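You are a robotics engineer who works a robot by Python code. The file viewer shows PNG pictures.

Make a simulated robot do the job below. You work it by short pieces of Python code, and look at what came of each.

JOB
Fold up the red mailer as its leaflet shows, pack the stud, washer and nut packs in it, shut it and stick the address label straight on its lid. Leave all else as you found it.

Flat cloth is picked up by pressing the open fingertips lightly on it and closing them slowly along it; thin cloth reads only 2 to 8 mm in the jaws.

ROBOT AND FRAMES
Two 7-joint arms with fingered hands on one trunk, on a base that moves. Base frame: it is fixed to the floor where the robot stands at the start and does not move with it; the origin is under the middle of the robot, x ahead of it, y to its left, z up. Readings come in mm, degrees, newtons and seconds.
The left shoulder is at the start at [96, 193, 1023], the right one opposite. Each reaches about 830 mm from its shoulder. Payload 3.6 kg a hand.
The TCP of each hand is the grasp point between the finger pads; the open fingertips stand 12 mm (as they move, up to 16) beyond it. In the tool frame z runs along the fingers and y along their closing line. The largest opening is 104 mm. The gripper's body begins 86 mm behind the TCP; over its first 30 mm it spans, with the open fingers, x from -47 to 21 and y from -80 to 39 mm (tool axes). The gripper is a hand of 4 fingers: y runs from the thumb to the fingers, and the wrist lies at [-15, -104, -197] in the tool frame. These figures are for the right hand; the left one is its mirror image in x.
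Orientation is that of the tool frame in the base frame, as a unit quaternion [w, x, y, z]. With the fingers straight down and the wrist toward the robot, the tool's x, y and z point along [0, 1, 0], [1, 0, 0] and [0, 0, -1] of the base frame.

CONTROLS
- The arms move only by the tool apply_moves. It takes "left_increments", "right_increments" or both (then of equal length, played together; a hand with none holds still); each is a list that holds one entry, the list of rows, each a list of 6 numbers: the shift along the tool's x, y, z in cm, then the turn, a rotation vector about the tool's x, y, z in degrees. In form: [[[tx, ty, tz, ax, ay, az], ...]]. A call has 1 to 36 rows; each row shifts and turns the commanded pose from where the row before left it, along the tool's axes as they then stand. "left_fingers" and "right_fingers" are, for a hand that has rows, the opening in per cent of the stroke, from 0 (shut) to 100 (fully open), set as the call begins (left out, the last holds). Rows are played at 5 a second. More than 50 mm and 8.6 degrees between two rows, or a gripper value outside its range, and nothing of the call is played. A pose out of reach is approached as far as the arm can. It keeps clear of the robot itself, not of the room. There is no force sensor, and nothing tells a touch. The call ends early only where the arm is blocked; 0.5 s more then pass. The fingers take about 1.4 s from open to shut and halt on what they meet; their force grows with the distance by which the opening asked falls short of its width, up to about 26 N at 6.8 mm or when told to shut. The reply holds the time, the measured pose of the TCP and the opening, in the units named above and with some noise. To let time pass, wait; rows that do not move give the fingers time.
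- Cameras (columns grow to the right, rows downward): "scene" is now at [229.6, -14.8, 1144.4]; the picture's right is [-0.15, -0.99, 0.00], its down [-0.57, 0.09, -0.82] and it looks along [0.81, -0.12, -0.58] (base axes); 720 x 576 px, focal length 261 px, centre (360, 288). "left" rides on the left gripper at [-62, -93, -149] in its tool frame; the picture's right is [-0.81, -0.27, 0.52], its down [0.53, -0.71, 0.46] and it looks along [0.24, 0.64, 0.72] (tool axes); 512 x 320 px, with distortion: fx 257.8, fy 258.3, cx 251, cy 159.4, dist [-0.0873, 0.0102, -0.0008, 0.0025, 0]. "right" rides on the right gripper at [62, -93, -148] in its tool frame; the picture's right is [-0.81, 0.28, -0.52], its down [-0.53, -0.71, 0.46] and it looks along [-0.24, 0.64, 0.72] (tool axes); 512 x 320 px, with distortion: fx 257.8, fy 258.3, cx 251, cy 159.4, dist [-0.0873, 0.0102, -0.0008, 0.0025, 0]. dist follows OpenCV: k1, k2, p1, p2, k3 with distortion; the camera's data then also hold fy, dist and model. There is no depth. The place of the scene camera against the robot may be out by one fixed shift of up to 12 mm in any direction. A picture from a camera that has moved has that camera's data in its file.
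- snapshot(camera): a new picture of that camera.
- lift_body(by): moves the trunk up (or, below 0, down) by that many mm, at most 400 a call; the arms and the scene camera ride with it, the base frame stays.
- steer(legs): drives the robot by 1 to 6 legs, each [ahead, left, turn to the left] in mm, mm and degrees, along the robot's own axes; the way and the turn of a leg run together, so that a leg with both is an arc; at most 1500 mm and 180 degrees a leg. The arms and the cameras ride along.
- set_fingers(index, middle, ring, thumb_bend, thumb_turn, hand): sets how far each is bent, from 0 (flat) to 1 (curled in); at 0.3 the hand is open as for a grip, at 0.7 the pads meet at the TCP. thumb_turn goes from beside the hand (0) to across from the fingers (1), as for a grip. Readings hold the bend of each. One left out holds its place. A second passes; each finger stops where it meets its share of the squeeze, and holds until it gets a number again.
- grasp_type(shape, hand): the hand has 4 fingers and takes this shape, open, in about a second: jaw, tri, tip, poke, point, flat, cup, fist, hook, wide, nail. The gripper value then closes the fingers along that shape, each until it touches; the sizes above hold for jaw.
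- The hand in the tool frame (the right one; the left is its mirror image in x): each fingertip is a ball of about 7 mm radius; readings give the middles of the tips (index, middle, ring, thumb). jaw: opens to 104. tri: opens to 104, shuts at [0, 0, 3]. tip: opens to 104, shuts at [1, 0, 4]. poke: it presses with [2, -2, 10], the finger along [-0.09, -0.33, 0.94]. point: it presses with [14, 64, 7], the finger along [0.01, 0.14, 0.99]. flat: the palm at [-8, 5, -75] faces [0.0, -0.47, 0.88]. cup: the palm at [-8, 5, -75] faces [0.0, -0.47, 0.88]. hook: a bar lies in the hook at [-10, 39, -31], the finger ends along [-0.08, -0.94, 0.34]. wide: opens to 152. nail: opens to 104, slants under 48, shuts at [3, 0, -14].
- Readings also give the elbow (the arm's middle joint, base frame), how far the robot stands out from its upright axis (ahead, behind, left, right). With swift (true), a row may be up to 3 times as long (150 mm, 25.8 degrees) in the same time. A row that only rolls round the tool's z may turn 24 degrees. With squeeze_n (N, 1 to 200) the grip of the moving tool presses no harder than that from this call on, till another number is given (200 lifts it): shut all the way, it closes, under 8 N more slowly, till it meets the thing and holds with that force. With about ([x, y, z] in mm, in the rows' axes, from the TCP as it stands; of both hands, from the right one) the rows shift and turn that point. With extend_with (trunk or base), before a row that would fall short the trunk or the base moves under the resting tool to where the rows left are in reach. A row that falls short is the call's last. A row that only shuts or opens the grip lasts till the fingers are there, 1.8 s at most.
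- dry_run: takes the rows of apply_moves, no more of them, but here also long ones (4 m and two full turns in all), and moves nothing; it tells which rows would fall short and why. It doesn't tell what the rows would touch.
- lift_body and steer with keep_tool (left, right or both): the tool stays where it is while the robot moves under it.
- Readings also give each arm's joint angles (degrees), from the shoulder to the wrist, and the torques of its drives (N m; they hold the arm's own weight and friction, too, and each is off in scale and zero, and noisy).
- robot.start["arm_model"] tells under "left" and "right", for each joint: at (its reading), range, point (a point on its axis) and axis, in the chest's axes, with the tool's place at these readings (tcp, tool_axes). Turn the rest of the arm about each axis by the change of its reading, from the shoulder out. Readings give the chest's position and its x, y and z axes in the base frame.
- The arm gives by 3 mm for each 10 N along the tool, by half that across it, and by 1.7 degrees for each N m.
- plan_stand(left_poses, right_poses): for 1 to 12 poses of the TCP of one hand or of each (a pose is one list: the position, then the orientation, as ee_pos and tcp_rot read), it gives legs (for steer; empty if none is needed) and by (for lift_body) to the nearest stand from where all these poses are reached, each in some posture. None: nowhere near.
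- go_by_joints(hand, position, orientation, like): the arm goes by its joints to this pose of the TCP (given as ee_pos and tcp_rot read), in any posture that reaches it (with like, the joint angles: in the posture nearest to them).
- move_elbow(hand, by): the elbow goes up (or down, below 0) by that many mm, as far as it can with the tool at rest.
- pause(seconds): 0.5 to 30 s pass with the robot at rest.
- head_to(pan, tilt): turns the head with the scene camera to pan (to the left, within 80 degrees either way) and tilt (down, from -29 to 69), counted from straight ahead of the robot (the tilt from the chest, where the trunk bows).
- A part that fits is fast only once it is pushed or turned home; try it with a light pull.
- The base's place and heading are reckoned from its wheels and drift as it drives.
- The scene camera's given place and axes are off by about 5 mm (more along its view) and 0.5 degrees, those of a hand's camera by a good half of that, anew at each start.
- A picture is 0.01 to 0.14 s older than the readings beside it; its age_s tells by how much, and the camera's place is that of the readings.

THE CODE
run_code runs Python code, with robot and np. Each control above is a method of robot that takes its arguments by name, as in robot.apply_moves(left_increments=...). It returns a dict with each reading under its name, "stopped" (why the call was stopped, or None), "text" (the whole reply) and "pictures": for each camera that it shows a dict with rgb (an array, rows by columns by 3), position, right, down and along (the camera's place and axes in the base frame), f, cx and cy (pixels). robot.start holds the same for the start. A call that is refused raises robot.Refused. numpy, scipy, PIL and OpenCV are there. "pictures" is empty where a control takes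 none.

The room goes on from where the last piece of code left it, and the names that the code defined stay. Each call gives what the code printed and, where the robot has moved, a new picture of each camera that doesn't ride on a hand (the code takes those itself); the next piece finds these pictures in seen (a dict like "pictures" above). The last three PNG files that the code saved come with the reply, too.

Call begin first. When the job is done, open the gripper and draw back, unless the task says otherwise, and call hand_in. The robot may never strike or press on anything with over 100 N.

Request:
begin()

```text
The code runs in /workdir/runs/start0.
clock: 0.0
left_ee_pos: [460.7, 170.3, 944.7]
left_tcp_rot: [0.0, 0.707, 0.707, 0.0]
left_grip_width: 103.9
left_shape: jaw
left_bend: [0.3, 0.3, 0.3, 0.3, 0.97]
left_fingertips: [[-6.2, 57.9, 3.1], [10.8, 58.9, 4.2], [27.5, 59.8, 0.3], [-0.8, -57.9, 2.0]]
left_joint angles: [106.9, 48.0, -38.0, 134.2, 66.1, -115.2, 64.0]
left_joint torques: [11.57, 2.12, 4.81, -1.07, -0.59, 0.34, 0.11]
left_elbow: [314.2, 412.2, 967.0]
right_ee_pos: [544.9, -198.4, 1011.0]
right_tcp_rot: [0.0, 0.706, 0.708, 0.001]
right_grip_width: 103.4
right_shape: jaw
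right_bend: [0.3, 0.3, 0.3, 0.3, 0.97]
right_fingertips: [[5.7, 58.7, 2.5], [-10.5, 59.3, 3.7], [-27.9, 59.0, 0.3], [-0.1, -59.6, 2.4]]
right_joint angles: [120.7, 46.1, -44.6, 110.4, -113.9, 109.2, -131.4]
right_joint torques: [12.35, 0.24, 6.88, -0.63, -0.33, -0.43, -0.06]
right_elbow: [329.2, -402.3, 1018.0]
trunk travel left (down, up): [-250.0, 286.0]
robot x, y, heading: [-1.2, -0.9, 0.0]
stands out: [620.0, 292.0, 487.0, 481.0]
chest position: [80.6, 0.1, 1034.4]
chest axes: [[0.8012, 0.0, -0.5984], [0.0, 1.0, 0.0], [0.5984, 0.0, 0.8012]]
head pan, tilt: [-8.5, 35.2]
at 0 s; pictures: scene
```

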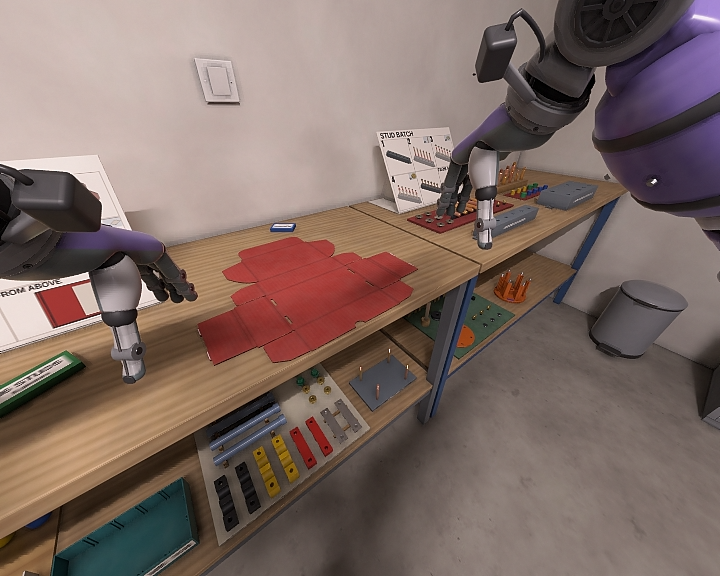

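```python
import numpy as np, cv2, json
from PIL import Image
print(robot.start.keys())
for k,v in robot.start.items():
    if k not in('pictures','text'): print(k, v)
def save(name,rgb,s=1):
    im=Image.fromarray(rgb)
    if s!=1: im=im.resize((int(im.width*s),int(im.height*s)),Image.LANCZOS)
    im.save(name)
r=robot.snapshot(camera='left'); save('l.png',r['pictures']['left']['rgb'],2)
print({k:v for k,v in r['pictures']['left'].items() if k!='rgb'})
r=robot.snapshot(camera='right'); save('r.png',r['pictures']['right']['rgb'],2)
r=robot.snapshot(camera='scene'); save('s.png',r['pictures']['scene']['rgb'],2)
print({k:v for k,v in r['pictures']['scene'].items() if k!='rgb'})
```

```text
dict_keys(['stopped', 'text', 'clock', 'left_ee_pos', 'left_tcp_rot', 'left_grip_width', 'left_shape', 'left_bend', 'left_fingertips', 'left_joint angles', 'left_joint torques', 'left_elbow', 'right_ee_pos', 'right_tcp_rot', 'right_grip_width', 'right_shape', 'right_bend', 'right_fingertips', 'right_joint angles', 'right_joint torques', 'right_elbow', 'trunk travel left (down, up)', 'robot x, y, heading', 'stands out', 'chest position', 'chest axes', 'head pan, tilt', 'pictures', 'arm_model'])
stopped None
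clock 0.0
left_ee_pos [460.7, 170.3, 944.7]
left_tcp_rot [0.0, 0.707, 0.707, 0.0]
left_grip_width 103.9
left_shape jaw
left_bend [0.3, 0.3, 0.3, 0.3, 0.97]
left_fingertips [[-6.2, 57.9, 3.1], [10.8, 58.9, 4.2], [27.5, 59.8, 0.3], [-0.8, -57.9, 2.0]]
left_joint angles [106.9, 48.0, -38.0, 134.2, 66.1, -115.2, 64.0]
left_joint torques [11.57, 2.12, 4.81, -1.07, -0.59, 0.34, 0.11]
left_elbow [314.2, 412.2, 967.0]
right_ee_pos [544.9, -198.4, 1011.0]
right_tcp_rot [0.0, 0.706, 0.708, 0.001]
right_grip_width 103.4
right_shape jaw
right_bend [0.3, 0.3, 0.3, 0.3, 0.97]
right_fingertips [[5.7, 58.7, 2.5], [-10.5, 59.3, 3.7], [-27.9, 59.0, 0.3], [-0.1, -59.6, 2.4]]
right_joint angles [120.7, 46.1, -44.6, 110.4, -113.9, 109.2, -131.4]
right_joint torques [12.35, 0.24, 6.88, -0.63, -0.33, -0.43, -0.06]
right_elbow [329.2, -402.3, 1018.0]
trunk travel left (down, up) [-250.0, 286.0]
robot x, y, heading [-1.2, -0.9, 0.0]
stands out [620.0, 292.0, 487.0, 481.0]
chest position [80.6, 0.1, 1034.4]
chest axes [[0.8012, 0.0, -0.5984], [0.0, 1.0, 0.0], [0.5984, 0.0, 0.8012]]
head pan, tilt [-8.5, 35.2]
arm_model {'left': {'at': [106.9, 47.99, -37.97, 134.17, 66.08, -115.17, 64.02], 'range': [[-66.0, 170.0], [-23.0, 147.0], [-147.0, 147.0], [2.0, 144.0], [-164.0, 164.0], [-115.0, 115.0], [-172.0, 172.0]], 'point': [[20.0, 124.6, 0.0], [20.0, 192.6, 0.0], [79.9, 262.2, 18.2], [225.9, 412.4, 86.6], [216.1, 344.7, 154.8], [158.0, 185.4, 252.9], [210.8, 185.4, 237.4]], 'axis': [[0.0, -1.0, 0.0], [-0.2907, 0.0, 0.9568], [-0.6404, -0.743, -0.1946], [0.7393, -0.5276, -0.4184], [0.2969, 0.8131, -0.5008], [-0.2527, -0.4388, -0.8623], [-0.9597, 0.0005, 0.281]], 'slides': [False, False, False, False, False, False, False], 'tcp': [359.6, 170.3, 157.1], 'tool_axes': [[0.0002, 1.0, -0.0009], [0.802, 0.0004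, 0.5973], [0.5973, -0.0008, -0.802]]}, 'right': {'at': [120.68, 46.08, -44.62, 110.45, -113.94, 109.2, -131.43], 'range': [[-66.0, 170.0], [-23.0, 147.0], [-147.0, 147.0], [2.0, 144.0], [-164.0, 164.0], [-115.0, 115.0], [-172.0, 172.0]], 'point': [[20.0, -124.6, 0.0], [20.0, -192.6, 0.0], [75.8, -260.0, 33.1], [208.2, -403.1, 135.8], [212.3, -352.6, 218.1], [184.6, -213.9, 353.6], [237.4, -213.9, 338.2]], 'axis': [[0.0, -1.0, 0.0], [0.5103, 0.0, -0.86], [0.5966, -0.7203, 0.354], [-0.7993, -0.4938, 0.3424], [-0.1411, 0.7081, 0.6918], [-0.2095, 0.6616, -0.72], [0.9602, 0.0, -0.2795]], 'slides': [False, False, False, False, False, False, False], 'tcp': [386.4, -198.9, 258.1], 'tool_axes': [[0.0, 1.0, -0.0001], [0.801, 0.0001, 0.5986], [0.5986, -0.0001, -0.801]]}}
{'position': array([ 370.3,  107.7, 1094.7]), 'right': array([-0.2755, -0.8107, -0.5166]), 'down': array([-0.7149,  0.532 , -0.4537]), 'along': array([ 0.6426,  0.2442, -0.7262]), 'f': 257.8, 'cx': 251.0, 'cy': 159.4, 'fy': 258.3, 'dist': array([-0.0873,  0.0102, -0.0008,  0.0025,  0.    ]), 'model': 'radial', 'age_s': 0.035}
{'position': array([ 229.6,  -14.8, 1144.4]), 'right': array([-0.1473, -0.9891,  0.    ]), 'down': array([-0.5707,  0.085 , -0.8167]), 'along': array([ 0.8078, -0.1203, -0.577 ]), 'f': 260.7, 'cx': 360.0, 'cy': 288.0, 'age_s': 0.045}
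at 0 s; pictures: l.png, r.png, s.png
```

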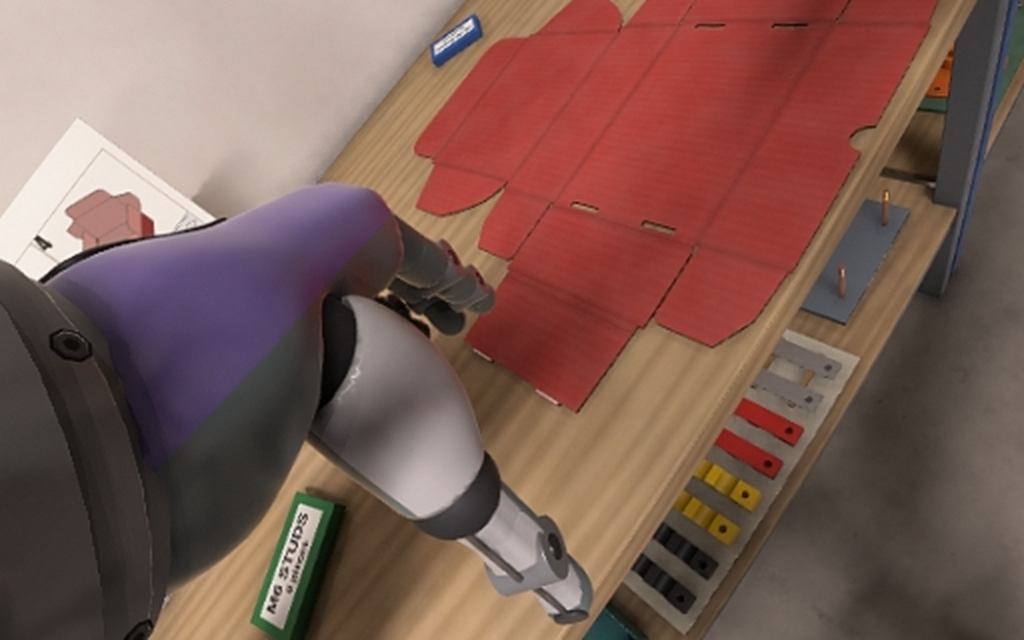

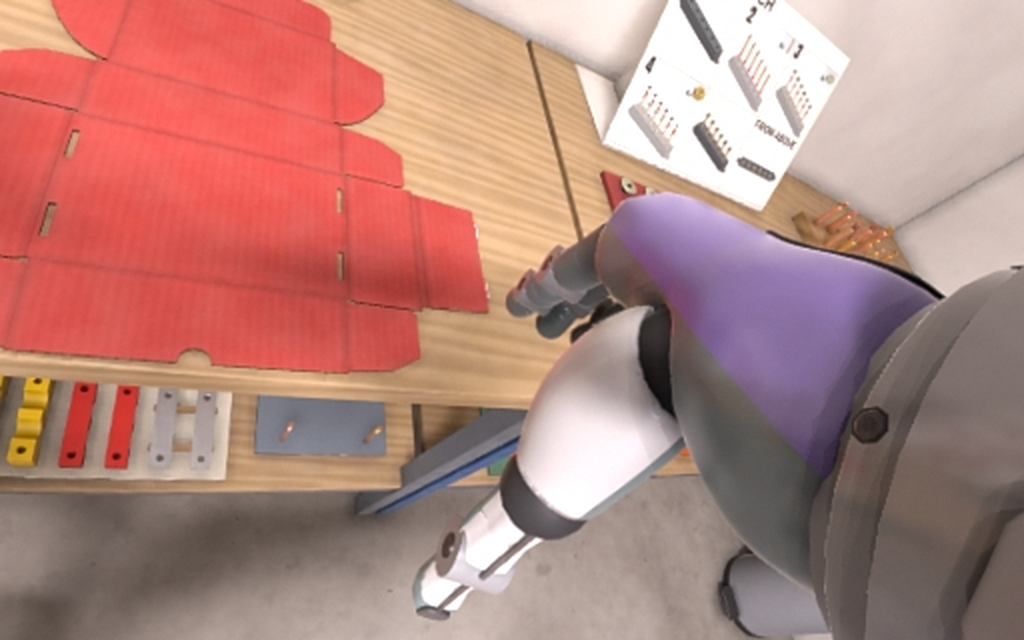

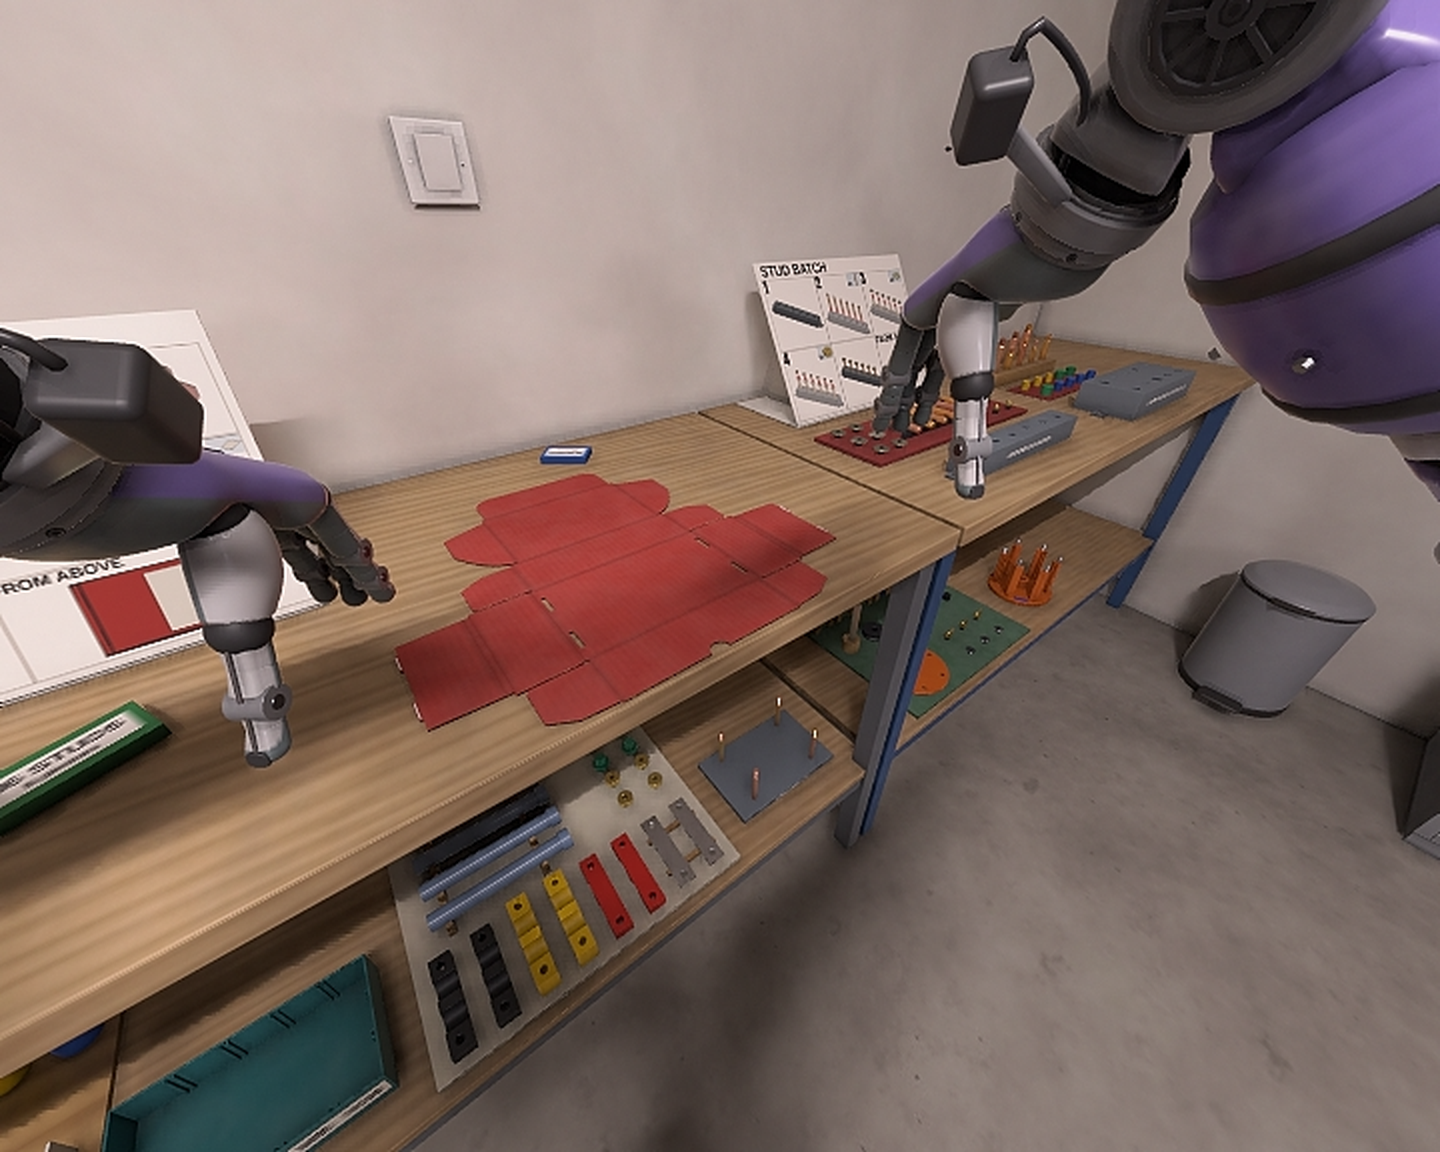

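```python
from scipy.spatial.transform import Rotation as Rot
import time
def q2R(q): return Rot.from_quat([q[1],q[2],q[3],q[0]]).as_matrix()
def R2q(R):
    x,y,z,w=Rot.from_matrix(R).as_quat(); return [w,x,y,z]
PIC={}
def snap(cam,name=None,s=2,crop=None):
    r=robot.snapshot(camera=cam); p=r['pictures'][cam]
    global LAST; LAST=r
    if name:
        PIC[name]=p
        rgb=p['rgb']
        if crop is not None: rgb=rgb[crop[1]:crop[3],crop[0]:crop[2]]
        save(name+'.png',np.ascontiguousarray(rgb),s)
    return p
def ray(p,u,v):
    if 'dist' in p:
        K=np.array([[p['f'],0,p['cx']],[0,p['fy'],p['cy']],[0,0,1]])
        x,y=cv2.undistortPoints(np.array([[[u,v]]],float),K,np.array(p['dist']))[0,0]
    else: x=(u-p['cx'])/p['f']; y=(v-p['cy'])/p['f']
    d=np.array(p['along'])+x*np.array(p['right'])+y*np.array(p['down'])
    return np.array(p['position'],float),d/np.linalg.norm(d)
def onz(p,u,v,z):
    o,d=ray(p,u,v); return o+d*(z-o[2])/d[2]
def proj(p,P):
    P=np.atleast_2d(np.array(P,float))-np.array(p['position'])
    X=np.stack([P@p['right'],P@p['down'],P@p['along']],1)
    x=X[:,0]/X[:,2]; y=X[:,1]/X[:,2]
    if 'dist' in p:
        k1,k2,p1,p2,k3=p['dist']; r2=x*x+y*y; c=1+k1*r2+k2*r2**2+k3*r2**3
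        x,y=x*c+2*p1*x*y+p2*(r2+2*x*x), y*c+p1*(r2+2*y*y)+2*p2*x*y
    return np.stack([x*p['f']+p['cx'],y*p.get('fy',p['f'])+p['cy']],1)
def tri(obs):
    A=np.zeros((3,3));b=np.zeros(3)
    rs=[ray(*o) for o in obs]
    for o,d in rs:
        M=np.eye(3)-np.outer(d,d);A+=M;b+=M@o
    X=np.linalg.solve(A,b)
    return X,[float(np.linalg.norm(np.cross(X-o,d))) for o,d in rs]
pl=snap('left','l0');pr=snap('right','r0');ps=snap('scene','s0')
# left slot etc
for nm,ob in dict(notch=[(pl,852/2,140/2),(pr,194/2,349/2),(ps,719/2,642/2)],slotL1=[(pl,658/2,226/2),(pr,48/2,219/2),(ps,577/2,639/2)],slotL2=[(pl,585/2,207/2),(pr,72/2,143/2),(ps,547/2,604/2)],slotR1=[(pl,790/2,25/2),(pr,340/2,266/2),(ps,739/2,567/2)],slotR2=[(pl,710/2,26/2),(pr,339/2,201/2),(ps,703/2,542/2)]).items():
    print(nm,tri(ob))
r=robot.head_to(pan=45,tilt=25)
snap('scene','s1')
```

```text
notch (array([596.62709021, -63.18182981, 801.21539891]), [4.527442470428622, 2.174159647141034, 6.22409413635208])
slotL1 (array([623.02558038,  68.99809524, 801.02260307]), [2.2709216418463556, 1.2852736159655438, 2.723023106796198])
slotL2 (array([684.27931942, 104.57094054, 800.09284776]), [2.397049059777731, 0.9000254540874993, 2.9125094678219994])
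slotR1 (array([ 722.38786131, -107.98323912,  801.37039435]), [2.0436200595919973, 1.458046381188133, 2.944677122696216])
slotR2 (array([784.32043571, -73.18555717, 800.51537639]), [2.3120070102112953, 1.625505890058204, 3.2765984777116888])
at 2 s; pictures: scene, r0.png, s0.png, s1.png
```

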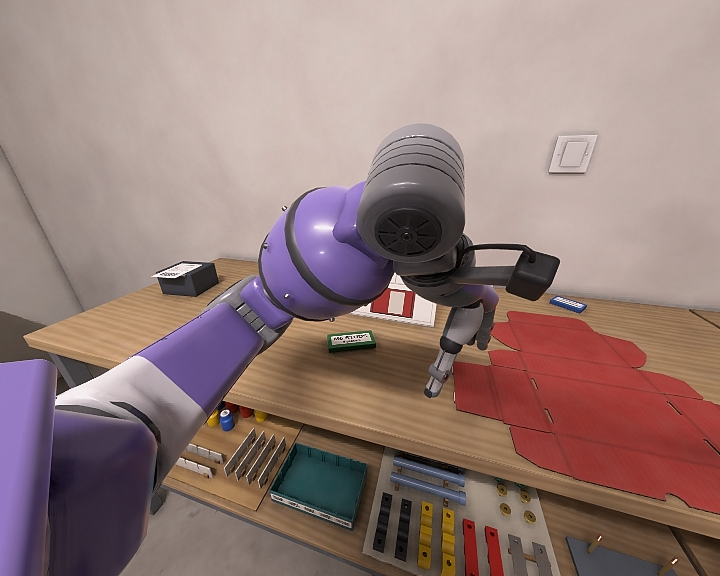

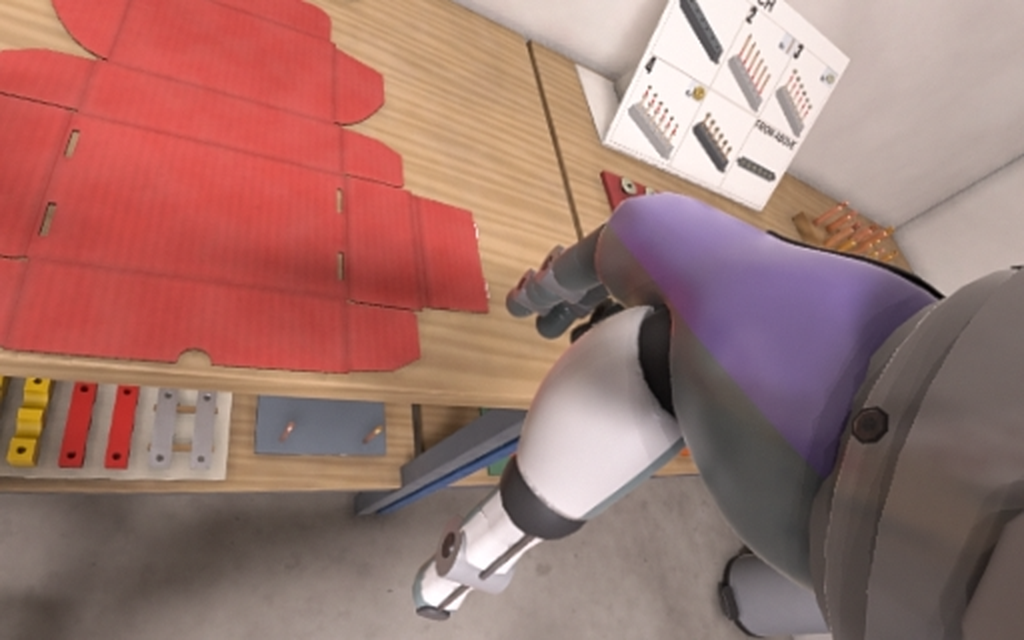

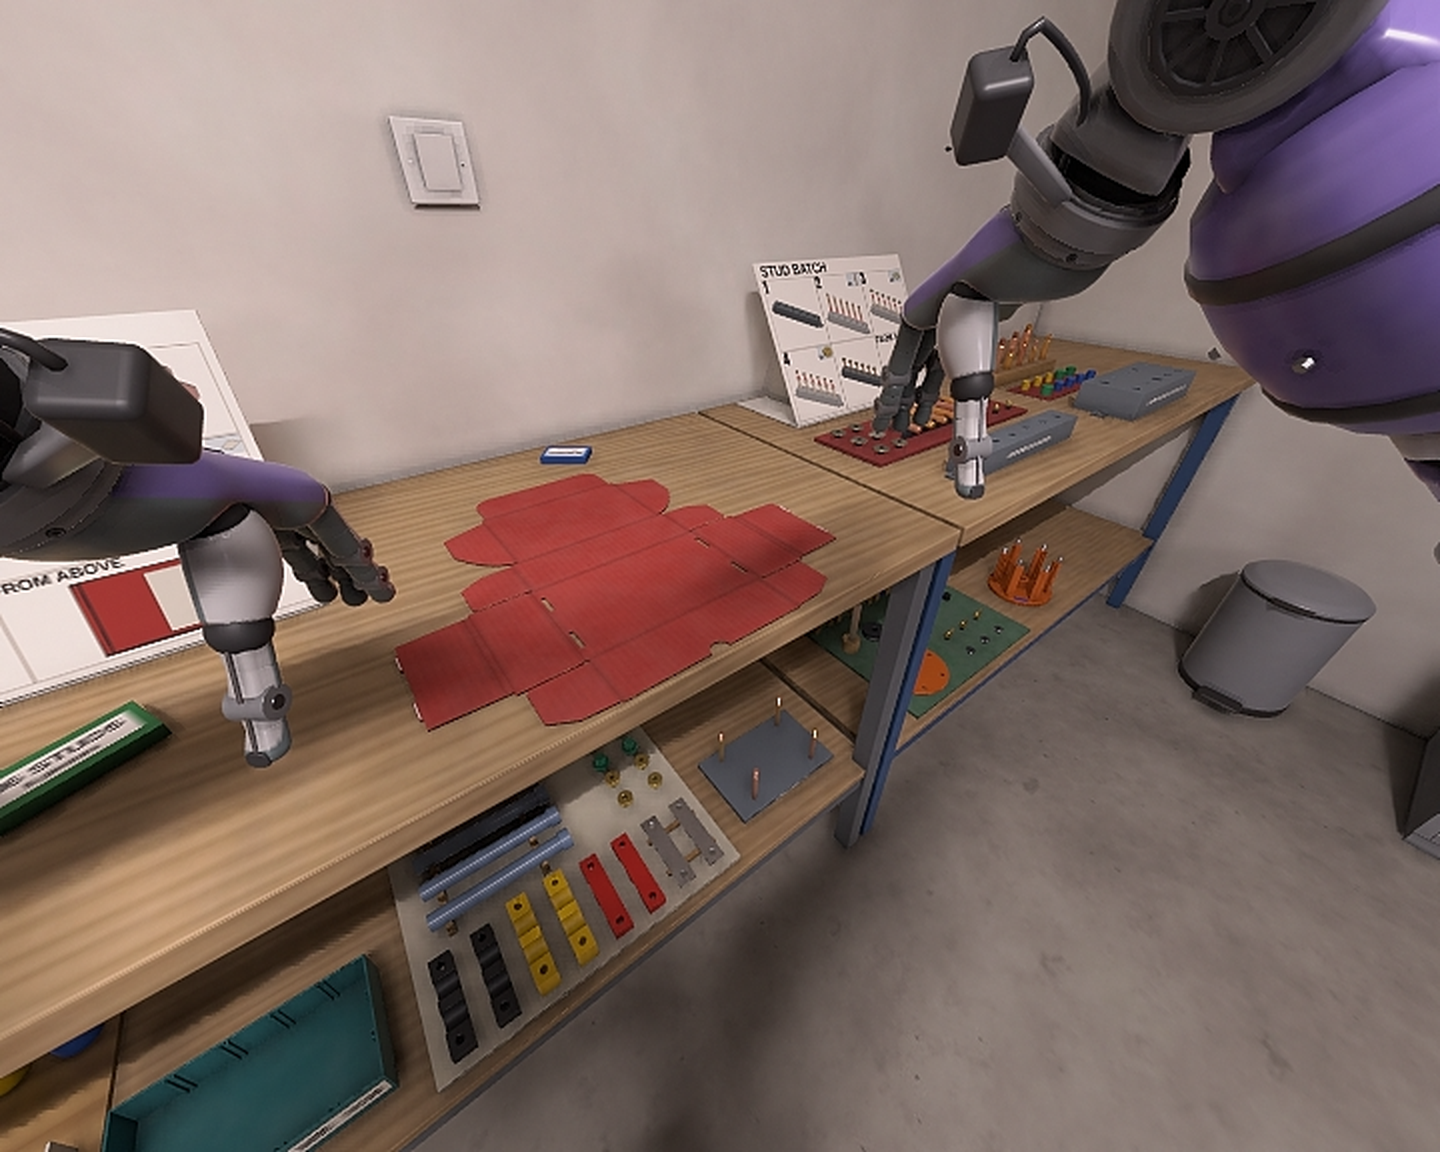

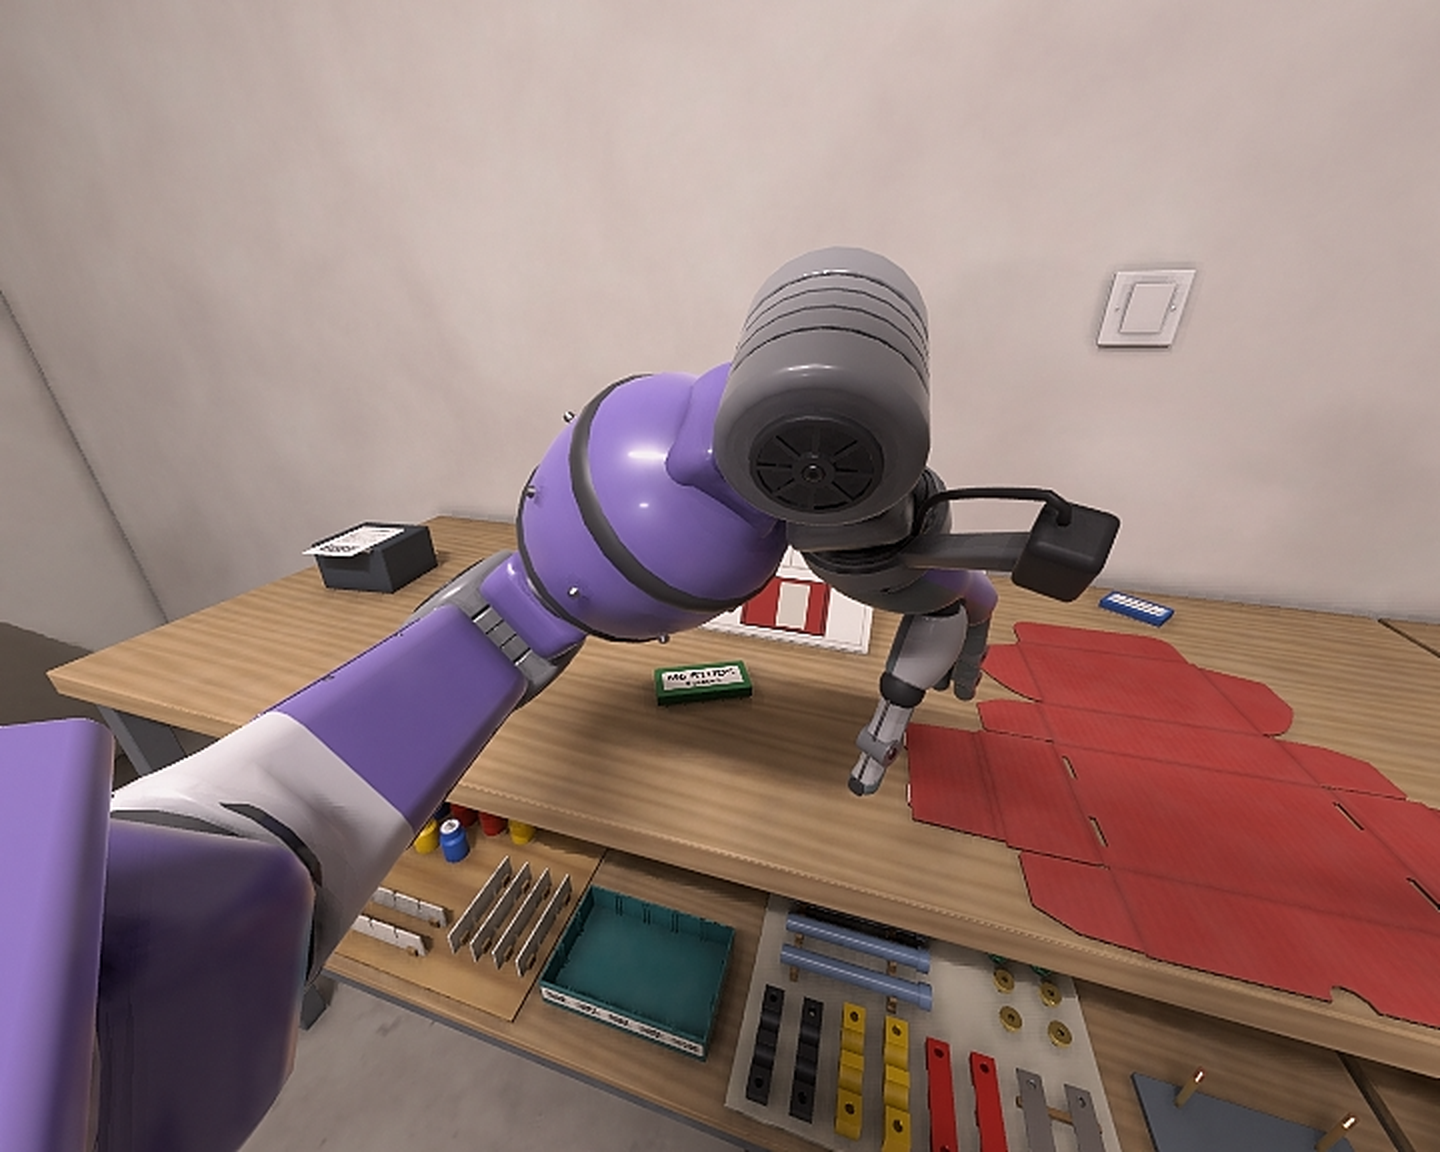

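```python
np.set_printoptions(precision=1,suppress=True,linewidth=160)
s0=PIC['s0'];s1=PIC['s1']
for nm,p,u,v in [('edgeA',s0,0,1020),('edgeB',s0,958,530),('edgeC',s1,48,672),('back1',s0,700,412),('back2',s0,330,495),('back3',s1,440,516),('blue',s0,565,458),('green',s1,703,690),('labelbox',s1,390,592),('leafR',s1,870,653),('leafL',s1,705,628)]:
    print(nm,onz(p,u/2,v/2,800))
print(robot.start['text'])
help(robot.apply_moves)
print([m for m in dir(robot) if not m.startswith('_')])
```

```text
edgeA [371.8 341.9 800. ]
edgeB [ 769.  -409.9  800. ]
edgeC [  5.2 997.5 800. ]
back1 [1297.9 -132.2  800. ]
back2 [999.8 449.1 800. ]
back3 [ 543.1 1278.9  800. ]
blue [1090.9  120.9  800. ]
green [528.7 425.1 800. ]
labelbox [354.2 945.2 800. ]
leafR [727.6 331.6 800. ]
leafL [623.7 521.9 800. ]
clock: 0.0
left_ee_pos: [460.7, 170.3, 944.7]
left_tcp_rot: [0.0, 0.707, 0.707, 0.0]
left_grip_width: 103.9
left_shape: jaw
left_bend: [0.3, 0.3, 0.3, 0.3, 0.97]
left_fingertips: [[-6.2, 57.9, 3.1], [10.8, 58.9, 4.2], [27.5, 59.8, 0.3], [-0.8, -57.9, 2.0]]
left_joint angles: [106.9, 48.0, -38.0, 134.2, 66.1, -115.2, 64.0]
left_joint torques: [11.57, 2.12, 4.81, -1.07, -0.59, 0.34, 0.11]
left_elbow: [314.2, 412.2, 967.0]
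right_ee_pos: [544.9, -198.4, 1011.0]
right_tcp_rot: [0.0, 0.706, 0.708, 0.001]
right_grip_width: 103.4
right_shape: jaw
right_bend: [0.3, 0.3, 0.3, 0.3, 0.97]
right_fingertips: [[5.7, 58.7, 2.5], [-10.5, 59.3, 3.7], [-27.9, 59.0, 0.3], [-0.1, -59.6, 2.4]]
right_joint angles: [120.7, 46.1, -44.6, 110.4, -113.9, 109.2, -131.4]
right_joint torques: [12.35, 0.24, 6.88, -0.63, -0.33, -0.43, -0.06]
right_elbow: [329.2, -402.3, 1018.0]
trunk travel left (down, up): [-250.0, 286.0]
robot x, y, heading: [-1.2, -0.9, 0.0]
stands out: [620.0, 292.0, 487.0, 481.0]
chest position: [80.6, 0.1, 1034.4]
chest axes: [[0.8012, 0.0, -0.5984], [0.0, 1.0, 0.0], [0.5984, 0.0, 0.8012]]
head pan, tilt: [-8.5, 35.2]
Help on function call in module __main__:

call(**given)

['Refused', 'start']
at 2 s; pictures: none, as the robot has not moved
```

```python
def show(r,keys=None):
    for k in (keys or ['stopped','clock','left_ee_pos','left_tcp_rot','left_grip_width','right_ee_pos','right_tcp_rot','right_grip_width','robot x, y, heading','chest position','trunk travel left (down, up)','stands out']):
        print(k,r.get(k))
r=robot.lift_body(by=200); show(r); print(r['chest axes'])
r=robot.steer(legs=[[0,0,27.8]]); show(r)
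r=robot.head_to(pan=0,tilt=35)
snap('scene','s1');snap('left','l1')
```

```text
stopped None
clock 4.7
left_ee_pos [462.0, 170.9, 1142.1]
left_tcp_rot [0.0, 0.707, 0.707, -0.002]
left_grip_width 103.9
right_ee_pos [543.4, -198.4, 1209.1]
right_tcp_rot [0.0, 0.706, 0.708, -0.001]
right_grip_width 103.4
robot x, y, heading [-1.2, -0.9, 0.0]
chest position [39.0, 0.1, 1225.7]
trunk travel left (down, up) [-450.0, 86.0]
stands out [620.0, 260.0, 472.0, 478.0]
[[0.9169, 0.0, -0.3992], [0.0, 1.0, 0.0], [0.3992, 0.0, 0.9169]]
stopped None
clock 6.7
left_ee_pos [324.0, 370.5, 1145.2]
left_tcp_rot [0.0, 0.51, 0.86, -0.001]
left_grip_width 103.9
right_ee_pos [572.3, 84.5, 1209.0]
right_tcp_rot [0.001, 0.511, 0.86, 0.0]
right_grip_width 103.4
robot x, y, heading [0.1, -2.2, 28.5]
chest position [34.6, 20.0, 1226.0]
trunk travel left (down, up) [-448.0, 89.0]
stands out [620.0, 260.0, 471.0, 478.0]
at 8 s; pictures: scene, s1.png, l1.png
```

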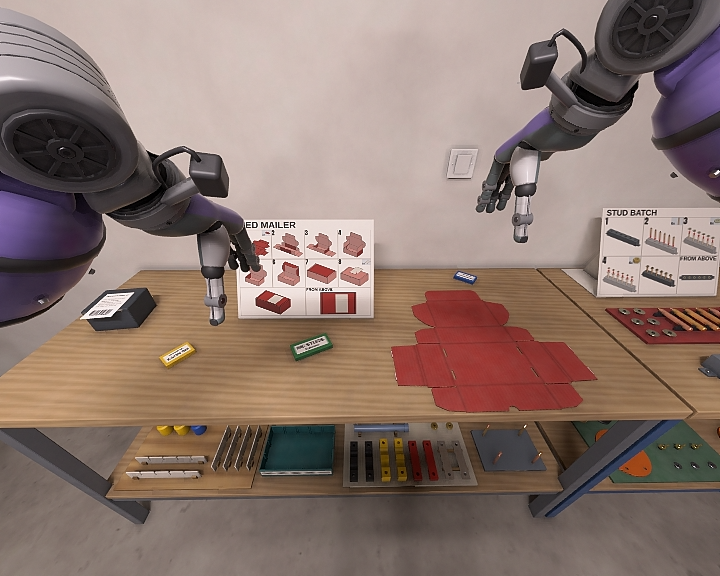

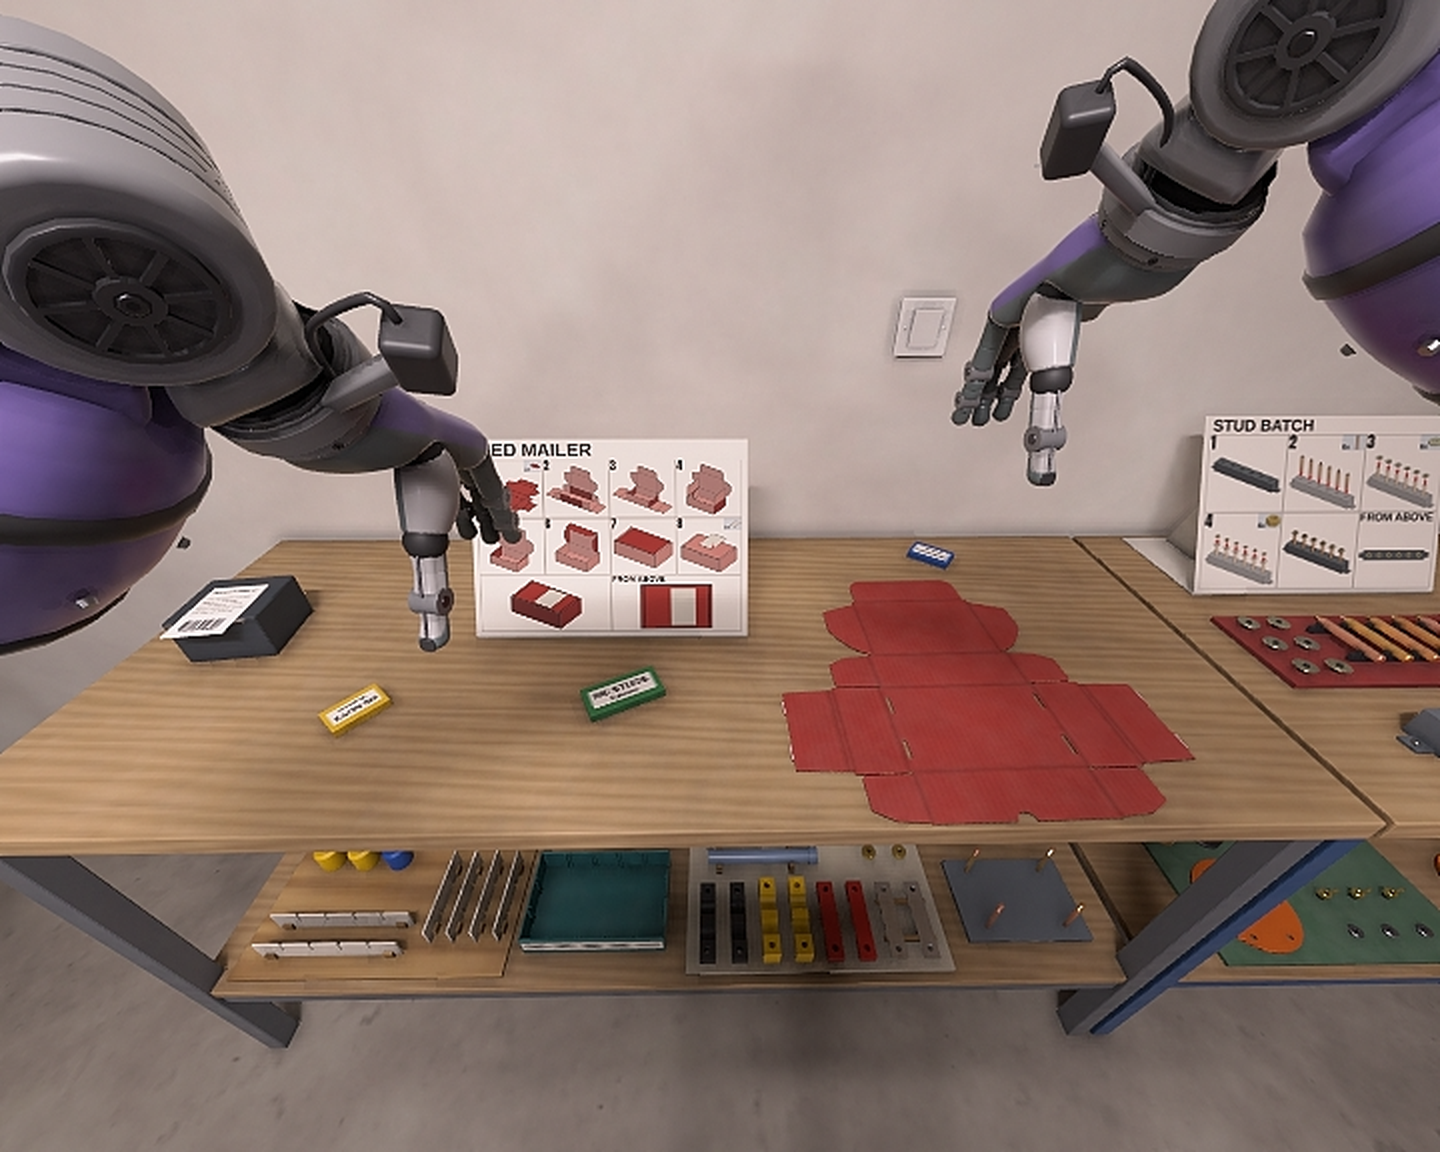

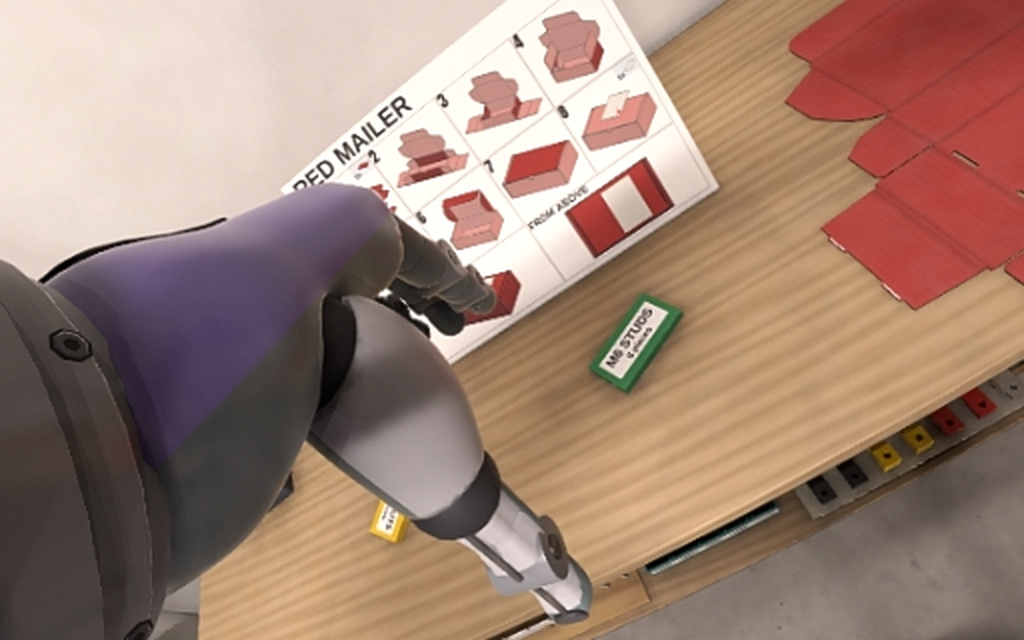

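```python
TH=27.8
RW=Rot.from_euler('z',TH,degrees=True).as_matrix()   # W->base
def toW(p): return RW.T@np.array(p,float)
def toB(p): return RW@np.array(p,float)
def wz(p,u,v,z=800,s=2): return toW(onz(p,u/s,v/s,z))
def wproj(p,P): return proj(p,np.atleast_2d(P)@RW.T)
def wtri(obs,s=2):
    X,e=tri([(p,u/s,v/s) for p,u,v in obs]); return toW(X),np.round(e,1)
ST={}
def upd(r):
    global LAST; LAST=r; return r
def meas(h,r=None):
    r=r or LAST
    return toW(r[h+'_ee_pos']), RW.T@q2R(r[h+'_tcp_rot'])
CMD={}
def sync(h=None):
    for k in ([h] if h else ['left','right']): CMD[k]=meas(k)
def rx(a): return Rot.from_euler('x',a,degrees=True).as_matrix()
def ry(a): return Rot.from_euler('y',a,degrees=True).as_matrix()
def rz(a): return Rot.from_euler('z',a,degrees=True).as_matrix()
DOWN=np.array([[0,1,0],[1,0,0],[0,0,-1]],float).T
def interp(p0,R0,p1,R1,step=30,astep=7,n=None):
    p1=np.array(p1,float); rv=Rot.from_matrix(R0.T@R1).as_rotvec()
    if n is None: n=int(max(1,np.ceil(np.linalg.norm(p1-p0)/step),np.ceil(np.degrees(np.linalg.norm(rv))/astep)))
    return [(p0+(p1-p0)*(i+1)/n, R0@Rot.from_rotvec(rv*(i+1)/n).as_matrix()) for i in range(n)]
def rows_of(p0,R0,path):
    rows=[]
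    for p,R in path:
        rows.append([float(x) for x in list(R0.T@(p-p0)/10)+list(np.degrees(Rot.from_matrix(R0.T@R).as_rotvec()))]); p0,R0=p,R
    return rows
def mkpath(h,wps,step=30,astep=7):
    p0,R0=CMD[h]; path=[]
    for w in wps:
        p=p0 if w[0] is None else np.array(w[0],float); R=R0 if (len(w)<2 or w[1] is None) else w[1]
        path+=interp(p0,R0,p,R,step,astep); p0,R0=p,R
    return path
def rep(h):
    p,R=meas(h); pc,Rc=CMD[h]
    print(f"{h}: pos {p} err {p-pc} aerr {np.degrees(Rot.from_matrix(R@Rc.T).as_rotvec())} w {LAST[h+'_grip_width']} J {np.array(LAST[h+'_joint angles']).round(0)} t={LAST['clock']}")
def play(paths,fing=None,quiet=False,**kw):
    fing=fing or {}
    n=max(len(v) for v in paths.values())
    paths={h:list(v)+[v[-1]]*(n-len(v)) for h,v in paths.items()}
    for i in range(0,n,36):
        a=dict(kw)
        for h,v in paths.items():
            a[h+'_increments']=[rows_of(*CMD[h],v[i:i+36])]
            if h in fing and fing[h] is not None: a[h+'_fingers']=fing[h]
        r=upd(robot.apply_moves(**a))
        for h,v in paths.items(): CMD[h]=v[i:i+36][-1]
        if r['stopped']:
            print('STOPPED',r['stopped'])
            for h in paths: rep(h); sync(h)
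            return False
    if not quiet:
        for h in paths: rep(h)
    return True
def go(h,p=None,R=None,f=None,step=30,astep=7,**kw):
    return play({h:mkpath(h,[(p,R)],step,astep)},{h:f},**kw)
def via(h,wps,f=None,step=30,astep=7,**kw):
    return play({h:mkpath(h,wps,step,astep)},{h:f},**kw)
def dry(h,wps):
    p0,R0=CMD[h]; path=[]
    for w in wps:
        p=np.array(w[0],float); R=R0 if (len(w)<2 or w[1] is None) else w[1]; path.append((p,R)); R0=R
    r=robot.dry_run(**{h+'_increments':[rows_of(*CMD[h],path)]}); return r['text']
CAM={'right':(np.array([62,-93,-148.]),np.array([[-0.81,0.28,-0.52],[-0.53,-0.71,0.46],[-0.24,0.64,0.72]]).T),
     'left':(np.array([-62,-93,-149.]),np.array([[-0.81,-0.27,0.52],[0.53,-0.71,0.46],[0.24,0.64,0.72]]).T)}
for h in CAM:
    u,_,vt=np.linalg.svd(CAM[h][1]); CAM[h]=(CAM[h][0],u@vt)
def campose(h,c,target,roll=0,up=(0,0,1)):
    c=np.array(c,float); a=np.array(target,float)-c; a/=np.linalg.norm(a)
    rgt=np.cross(a,up); rgt/=np.linalg.norm(rgt); d=np.cross(a,rgt)
    Rc=np.stack([rgt,d,a],1)@rz(roll); R=Rc@CAM[h][1].T
    return c-R@CAM[h][0],R
snap('scene'); sync()
s1=PIC['s1']
for nm,u,v in [('edgeA',0,842),('edgeB',1385,822),('back1',280,540),('back2',1073,537),('leafL',476,637),('leafR',747,637),('green',622,698),('yellow',355,712),('blue',930,557),('blkFL',190,662),('blkFR',278,656),('blkBR',313,610)]:
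    print(nm,wz(s1,u,v))
print(CMD)
p,R=campose('right',[560,60,1060],[860,110,930],roll=0); print(p,R)
print(dry('right',[(p,R)]))
```

```text
Traceback (most recent call last):
  File "code5", line 77, in <module>
    snap('scene'); sync()
                   ~~~~^^
  File "code5", line 18, in sync
    for k in ([h] if h else ['left','right']): CMD[k]=meas(k)
                                                      ~~~~^^^
  File "code5", line 15, in meas
    return toW(r[h+'_ee_pos']), RW.T@q2R(r[h+'_tcp_rot'])
               ~^^^^^^^^^^^^^
KeyError: 'left_ee_pos'
at 8 s; pictures: none, as the robot has not moved
```

```python
print(LAST.keys())
def snap(cam,name=None,s=2,crop=None):
    r=robot.snapshot(camera=cam); p=r['pictures'][cam]
    if name:
        PIC[name]=p
        rgb=p['rgb']
        if crop is not None: rgb=rgb[crop[1]:crop[3],crop[0]:crop[2]]
        save(name+'.png',np.ascontiguousarray(rgb),s)
    return p
upd(robot.pause(seconds=0.5)); sync()
s1=PIC['s1']
for nm,u,v in [('edgeA',0,842),('edgeB',1385,822),('back1',280,540),('back2',1073,537),('leafL',476,637),('leafR',747,637),('green',622,698),('yellow',355,712),('blue',930,557),('blkFL',190,662),('blkFR',278,656),('blkBR',313,610)]:
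    print(nm,wz(s1,u,v))
print(CMD)
p,R=campose('right',[560,60,1060],[860,110,930],roll=0); print(p,R)
print(dry('right',[(p,R)]))
```

```text
dict_keys(['stopped', 'text', 'taken', 'pictures'])
edgeA [457.8 766.1 800. ]
edgeB [ 498. -719.  800.]
back1 [1071.9  903.4  800. ]
back2 [1103.5 -707.   800. ]
leafL [785.4 391.2 800. ]
leafR [790.6 -32.4 800. ]
green [664.  142.3 800. ]
yellow [635.4 493.2 800. ]
blue [1024.7 -391.3  800. ]
blkFL [725.4 791.7 800. ]
blkFR [739.6 670.7 800. ]
blkBR [849.  689.8 800. ]
{'left': (array([ 459.3,  177. , 1145.2]), array([[-0.,  1., -0.],
       [ 1.,  0., -0.],
       [-0., -0., -1.]])), 'right': (array([ 545.8, -191.7, 1209.2]), array([[-0.,  1.,  0.],
       [ 1.,  0., -0.],
       [-0.,  0., -1.]]))}
[711.8  85.8 956.6] [[-0.1  0.9  0.4]
 [ 0.8 -0.1  0.6]
 [ 0.6  0.4 -0.7]]
right hand would fall short: row 1 (row 1: joint 5 at its end (1 is at the shoulder); short by 43.0 mm and 5.0 degrees; another posture of the arm reaches the last pose; with extend_with the robot looks for a place from which the rows are in reach)
right fingertips at the last pose, as now bent (base frame): [[637.0, 431.0, 982.0], [646.0, 422.0, 972.0], [655.0, 408.0, 964.0], [539.0, 391.0, 932.0]]
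at 9 s; pictures: scene
```

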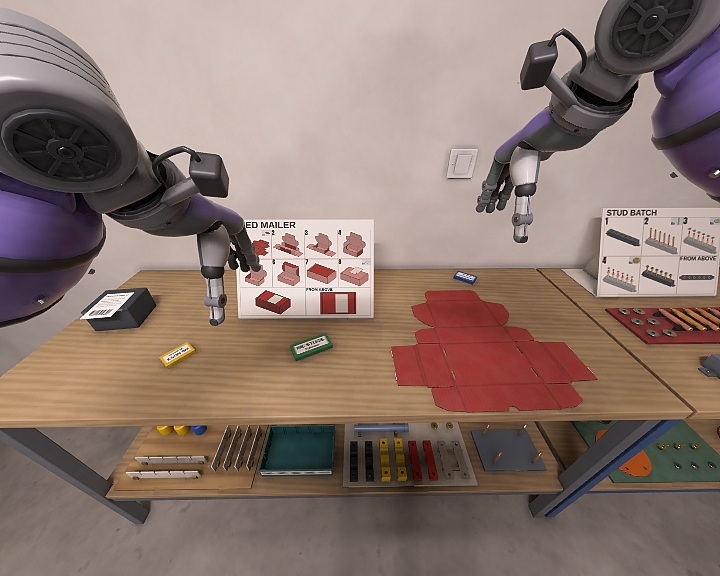

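```python
TH=29.2; RW=Rot.from_euler('z',TH,degrees=True).as_matrix(); sync()
R=ry(-20)@DOWN
print(R)
print(dry('left',[([660,330,1020],R)]))
go('left',[660,330,1020],R)
p=snap('left','l1',3)
print(toW(p['position']))
```

```text
[[ 0.   0.9  0.3]
 [ 1.   0.   0. ]
 [ 0.   0.3 -0.9]]
every row is in reach
left fingertips at the last pose, as now bent (base frame): [[468.0, 631.0, 1037.0], [461.0, 646.0, 1036.0], [452.0, 661.0, 1040.0], [369.0, 583.0, 998.0]]
left: pos [ 660.1  328.5 1019.2] err [ 0.1 -1.5 -0.8] aerr [-0.   0.3 -0.4] w 103.9 J [ 75.  56. -43.  90.  44. -52.  30.] t=11.2
[ 522.7  268.3 1127.6]
at 11 s; pictures: scene, l1.png
```

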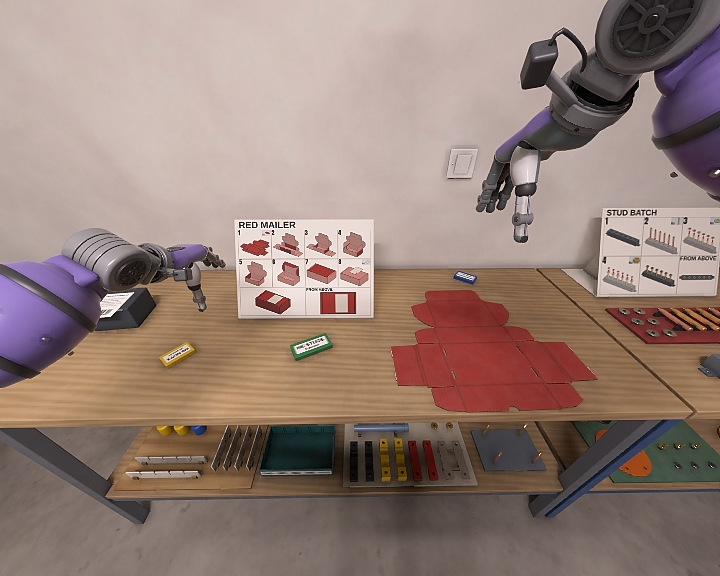

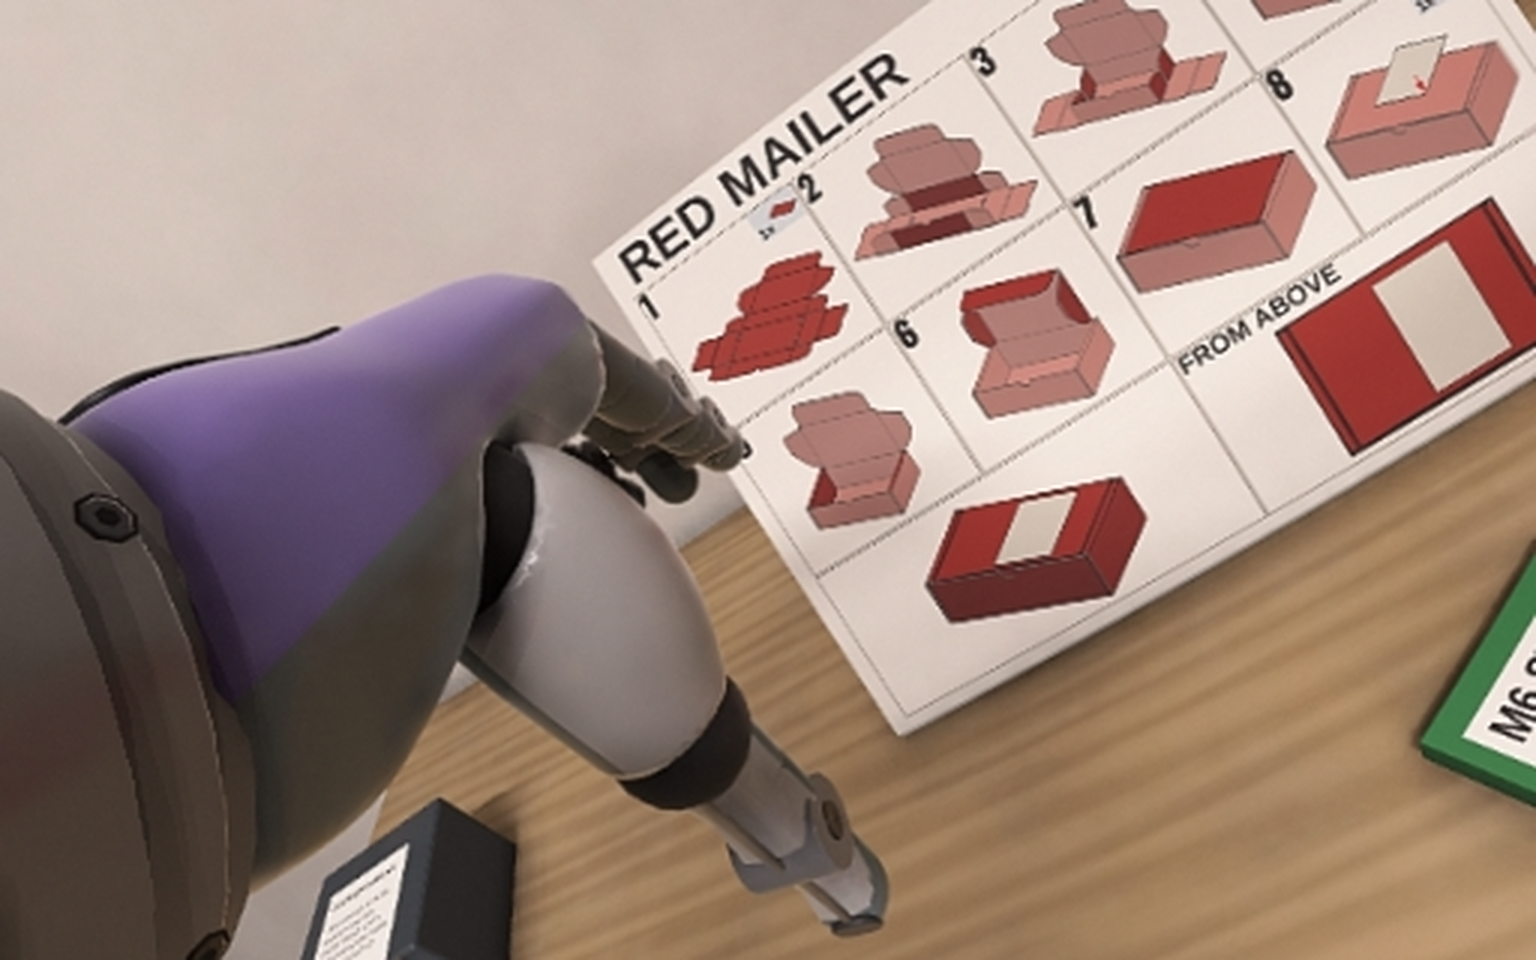

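```python
def rot_save(p,name,ang,s=3):
    im=Image.fromarray(p['rgb']).resize((512*s,320*s),Image.LANCZOS).rotate(ang,resample=Image.BICUBIC,expand=True); im.save(name+'.png')
go('left',[755,350,1035],ry(-25)@DOWN)
p=snap('left'); PIC['lf1']=p; rot_save(p,'lf1',-28)
go('left',[755,190,1035])
p=snap('left'); PIC['lf2']=p; rot_save(p,'lf2',-28)
```

```text
left: pos [ 757.4  350.2 1033.8] err [ 2.4  0.2 -1.2] aerr [ 0.1  0.3 -0.3] w 103.9 J [ 87.  41. -44.  60.  48. -41.  11.] t=12.5
left: pos [ 757.6  186.2 1034. ] err [ 2.6 -3.8 -1. ] aerr [ 0.2  0.2 -0.1] w 103.9 J [ 86.  28. -47.  71.  24. -53.  35.] t=14.1
at 14 s; pictures: scene, lf1.png, lf2.png
```

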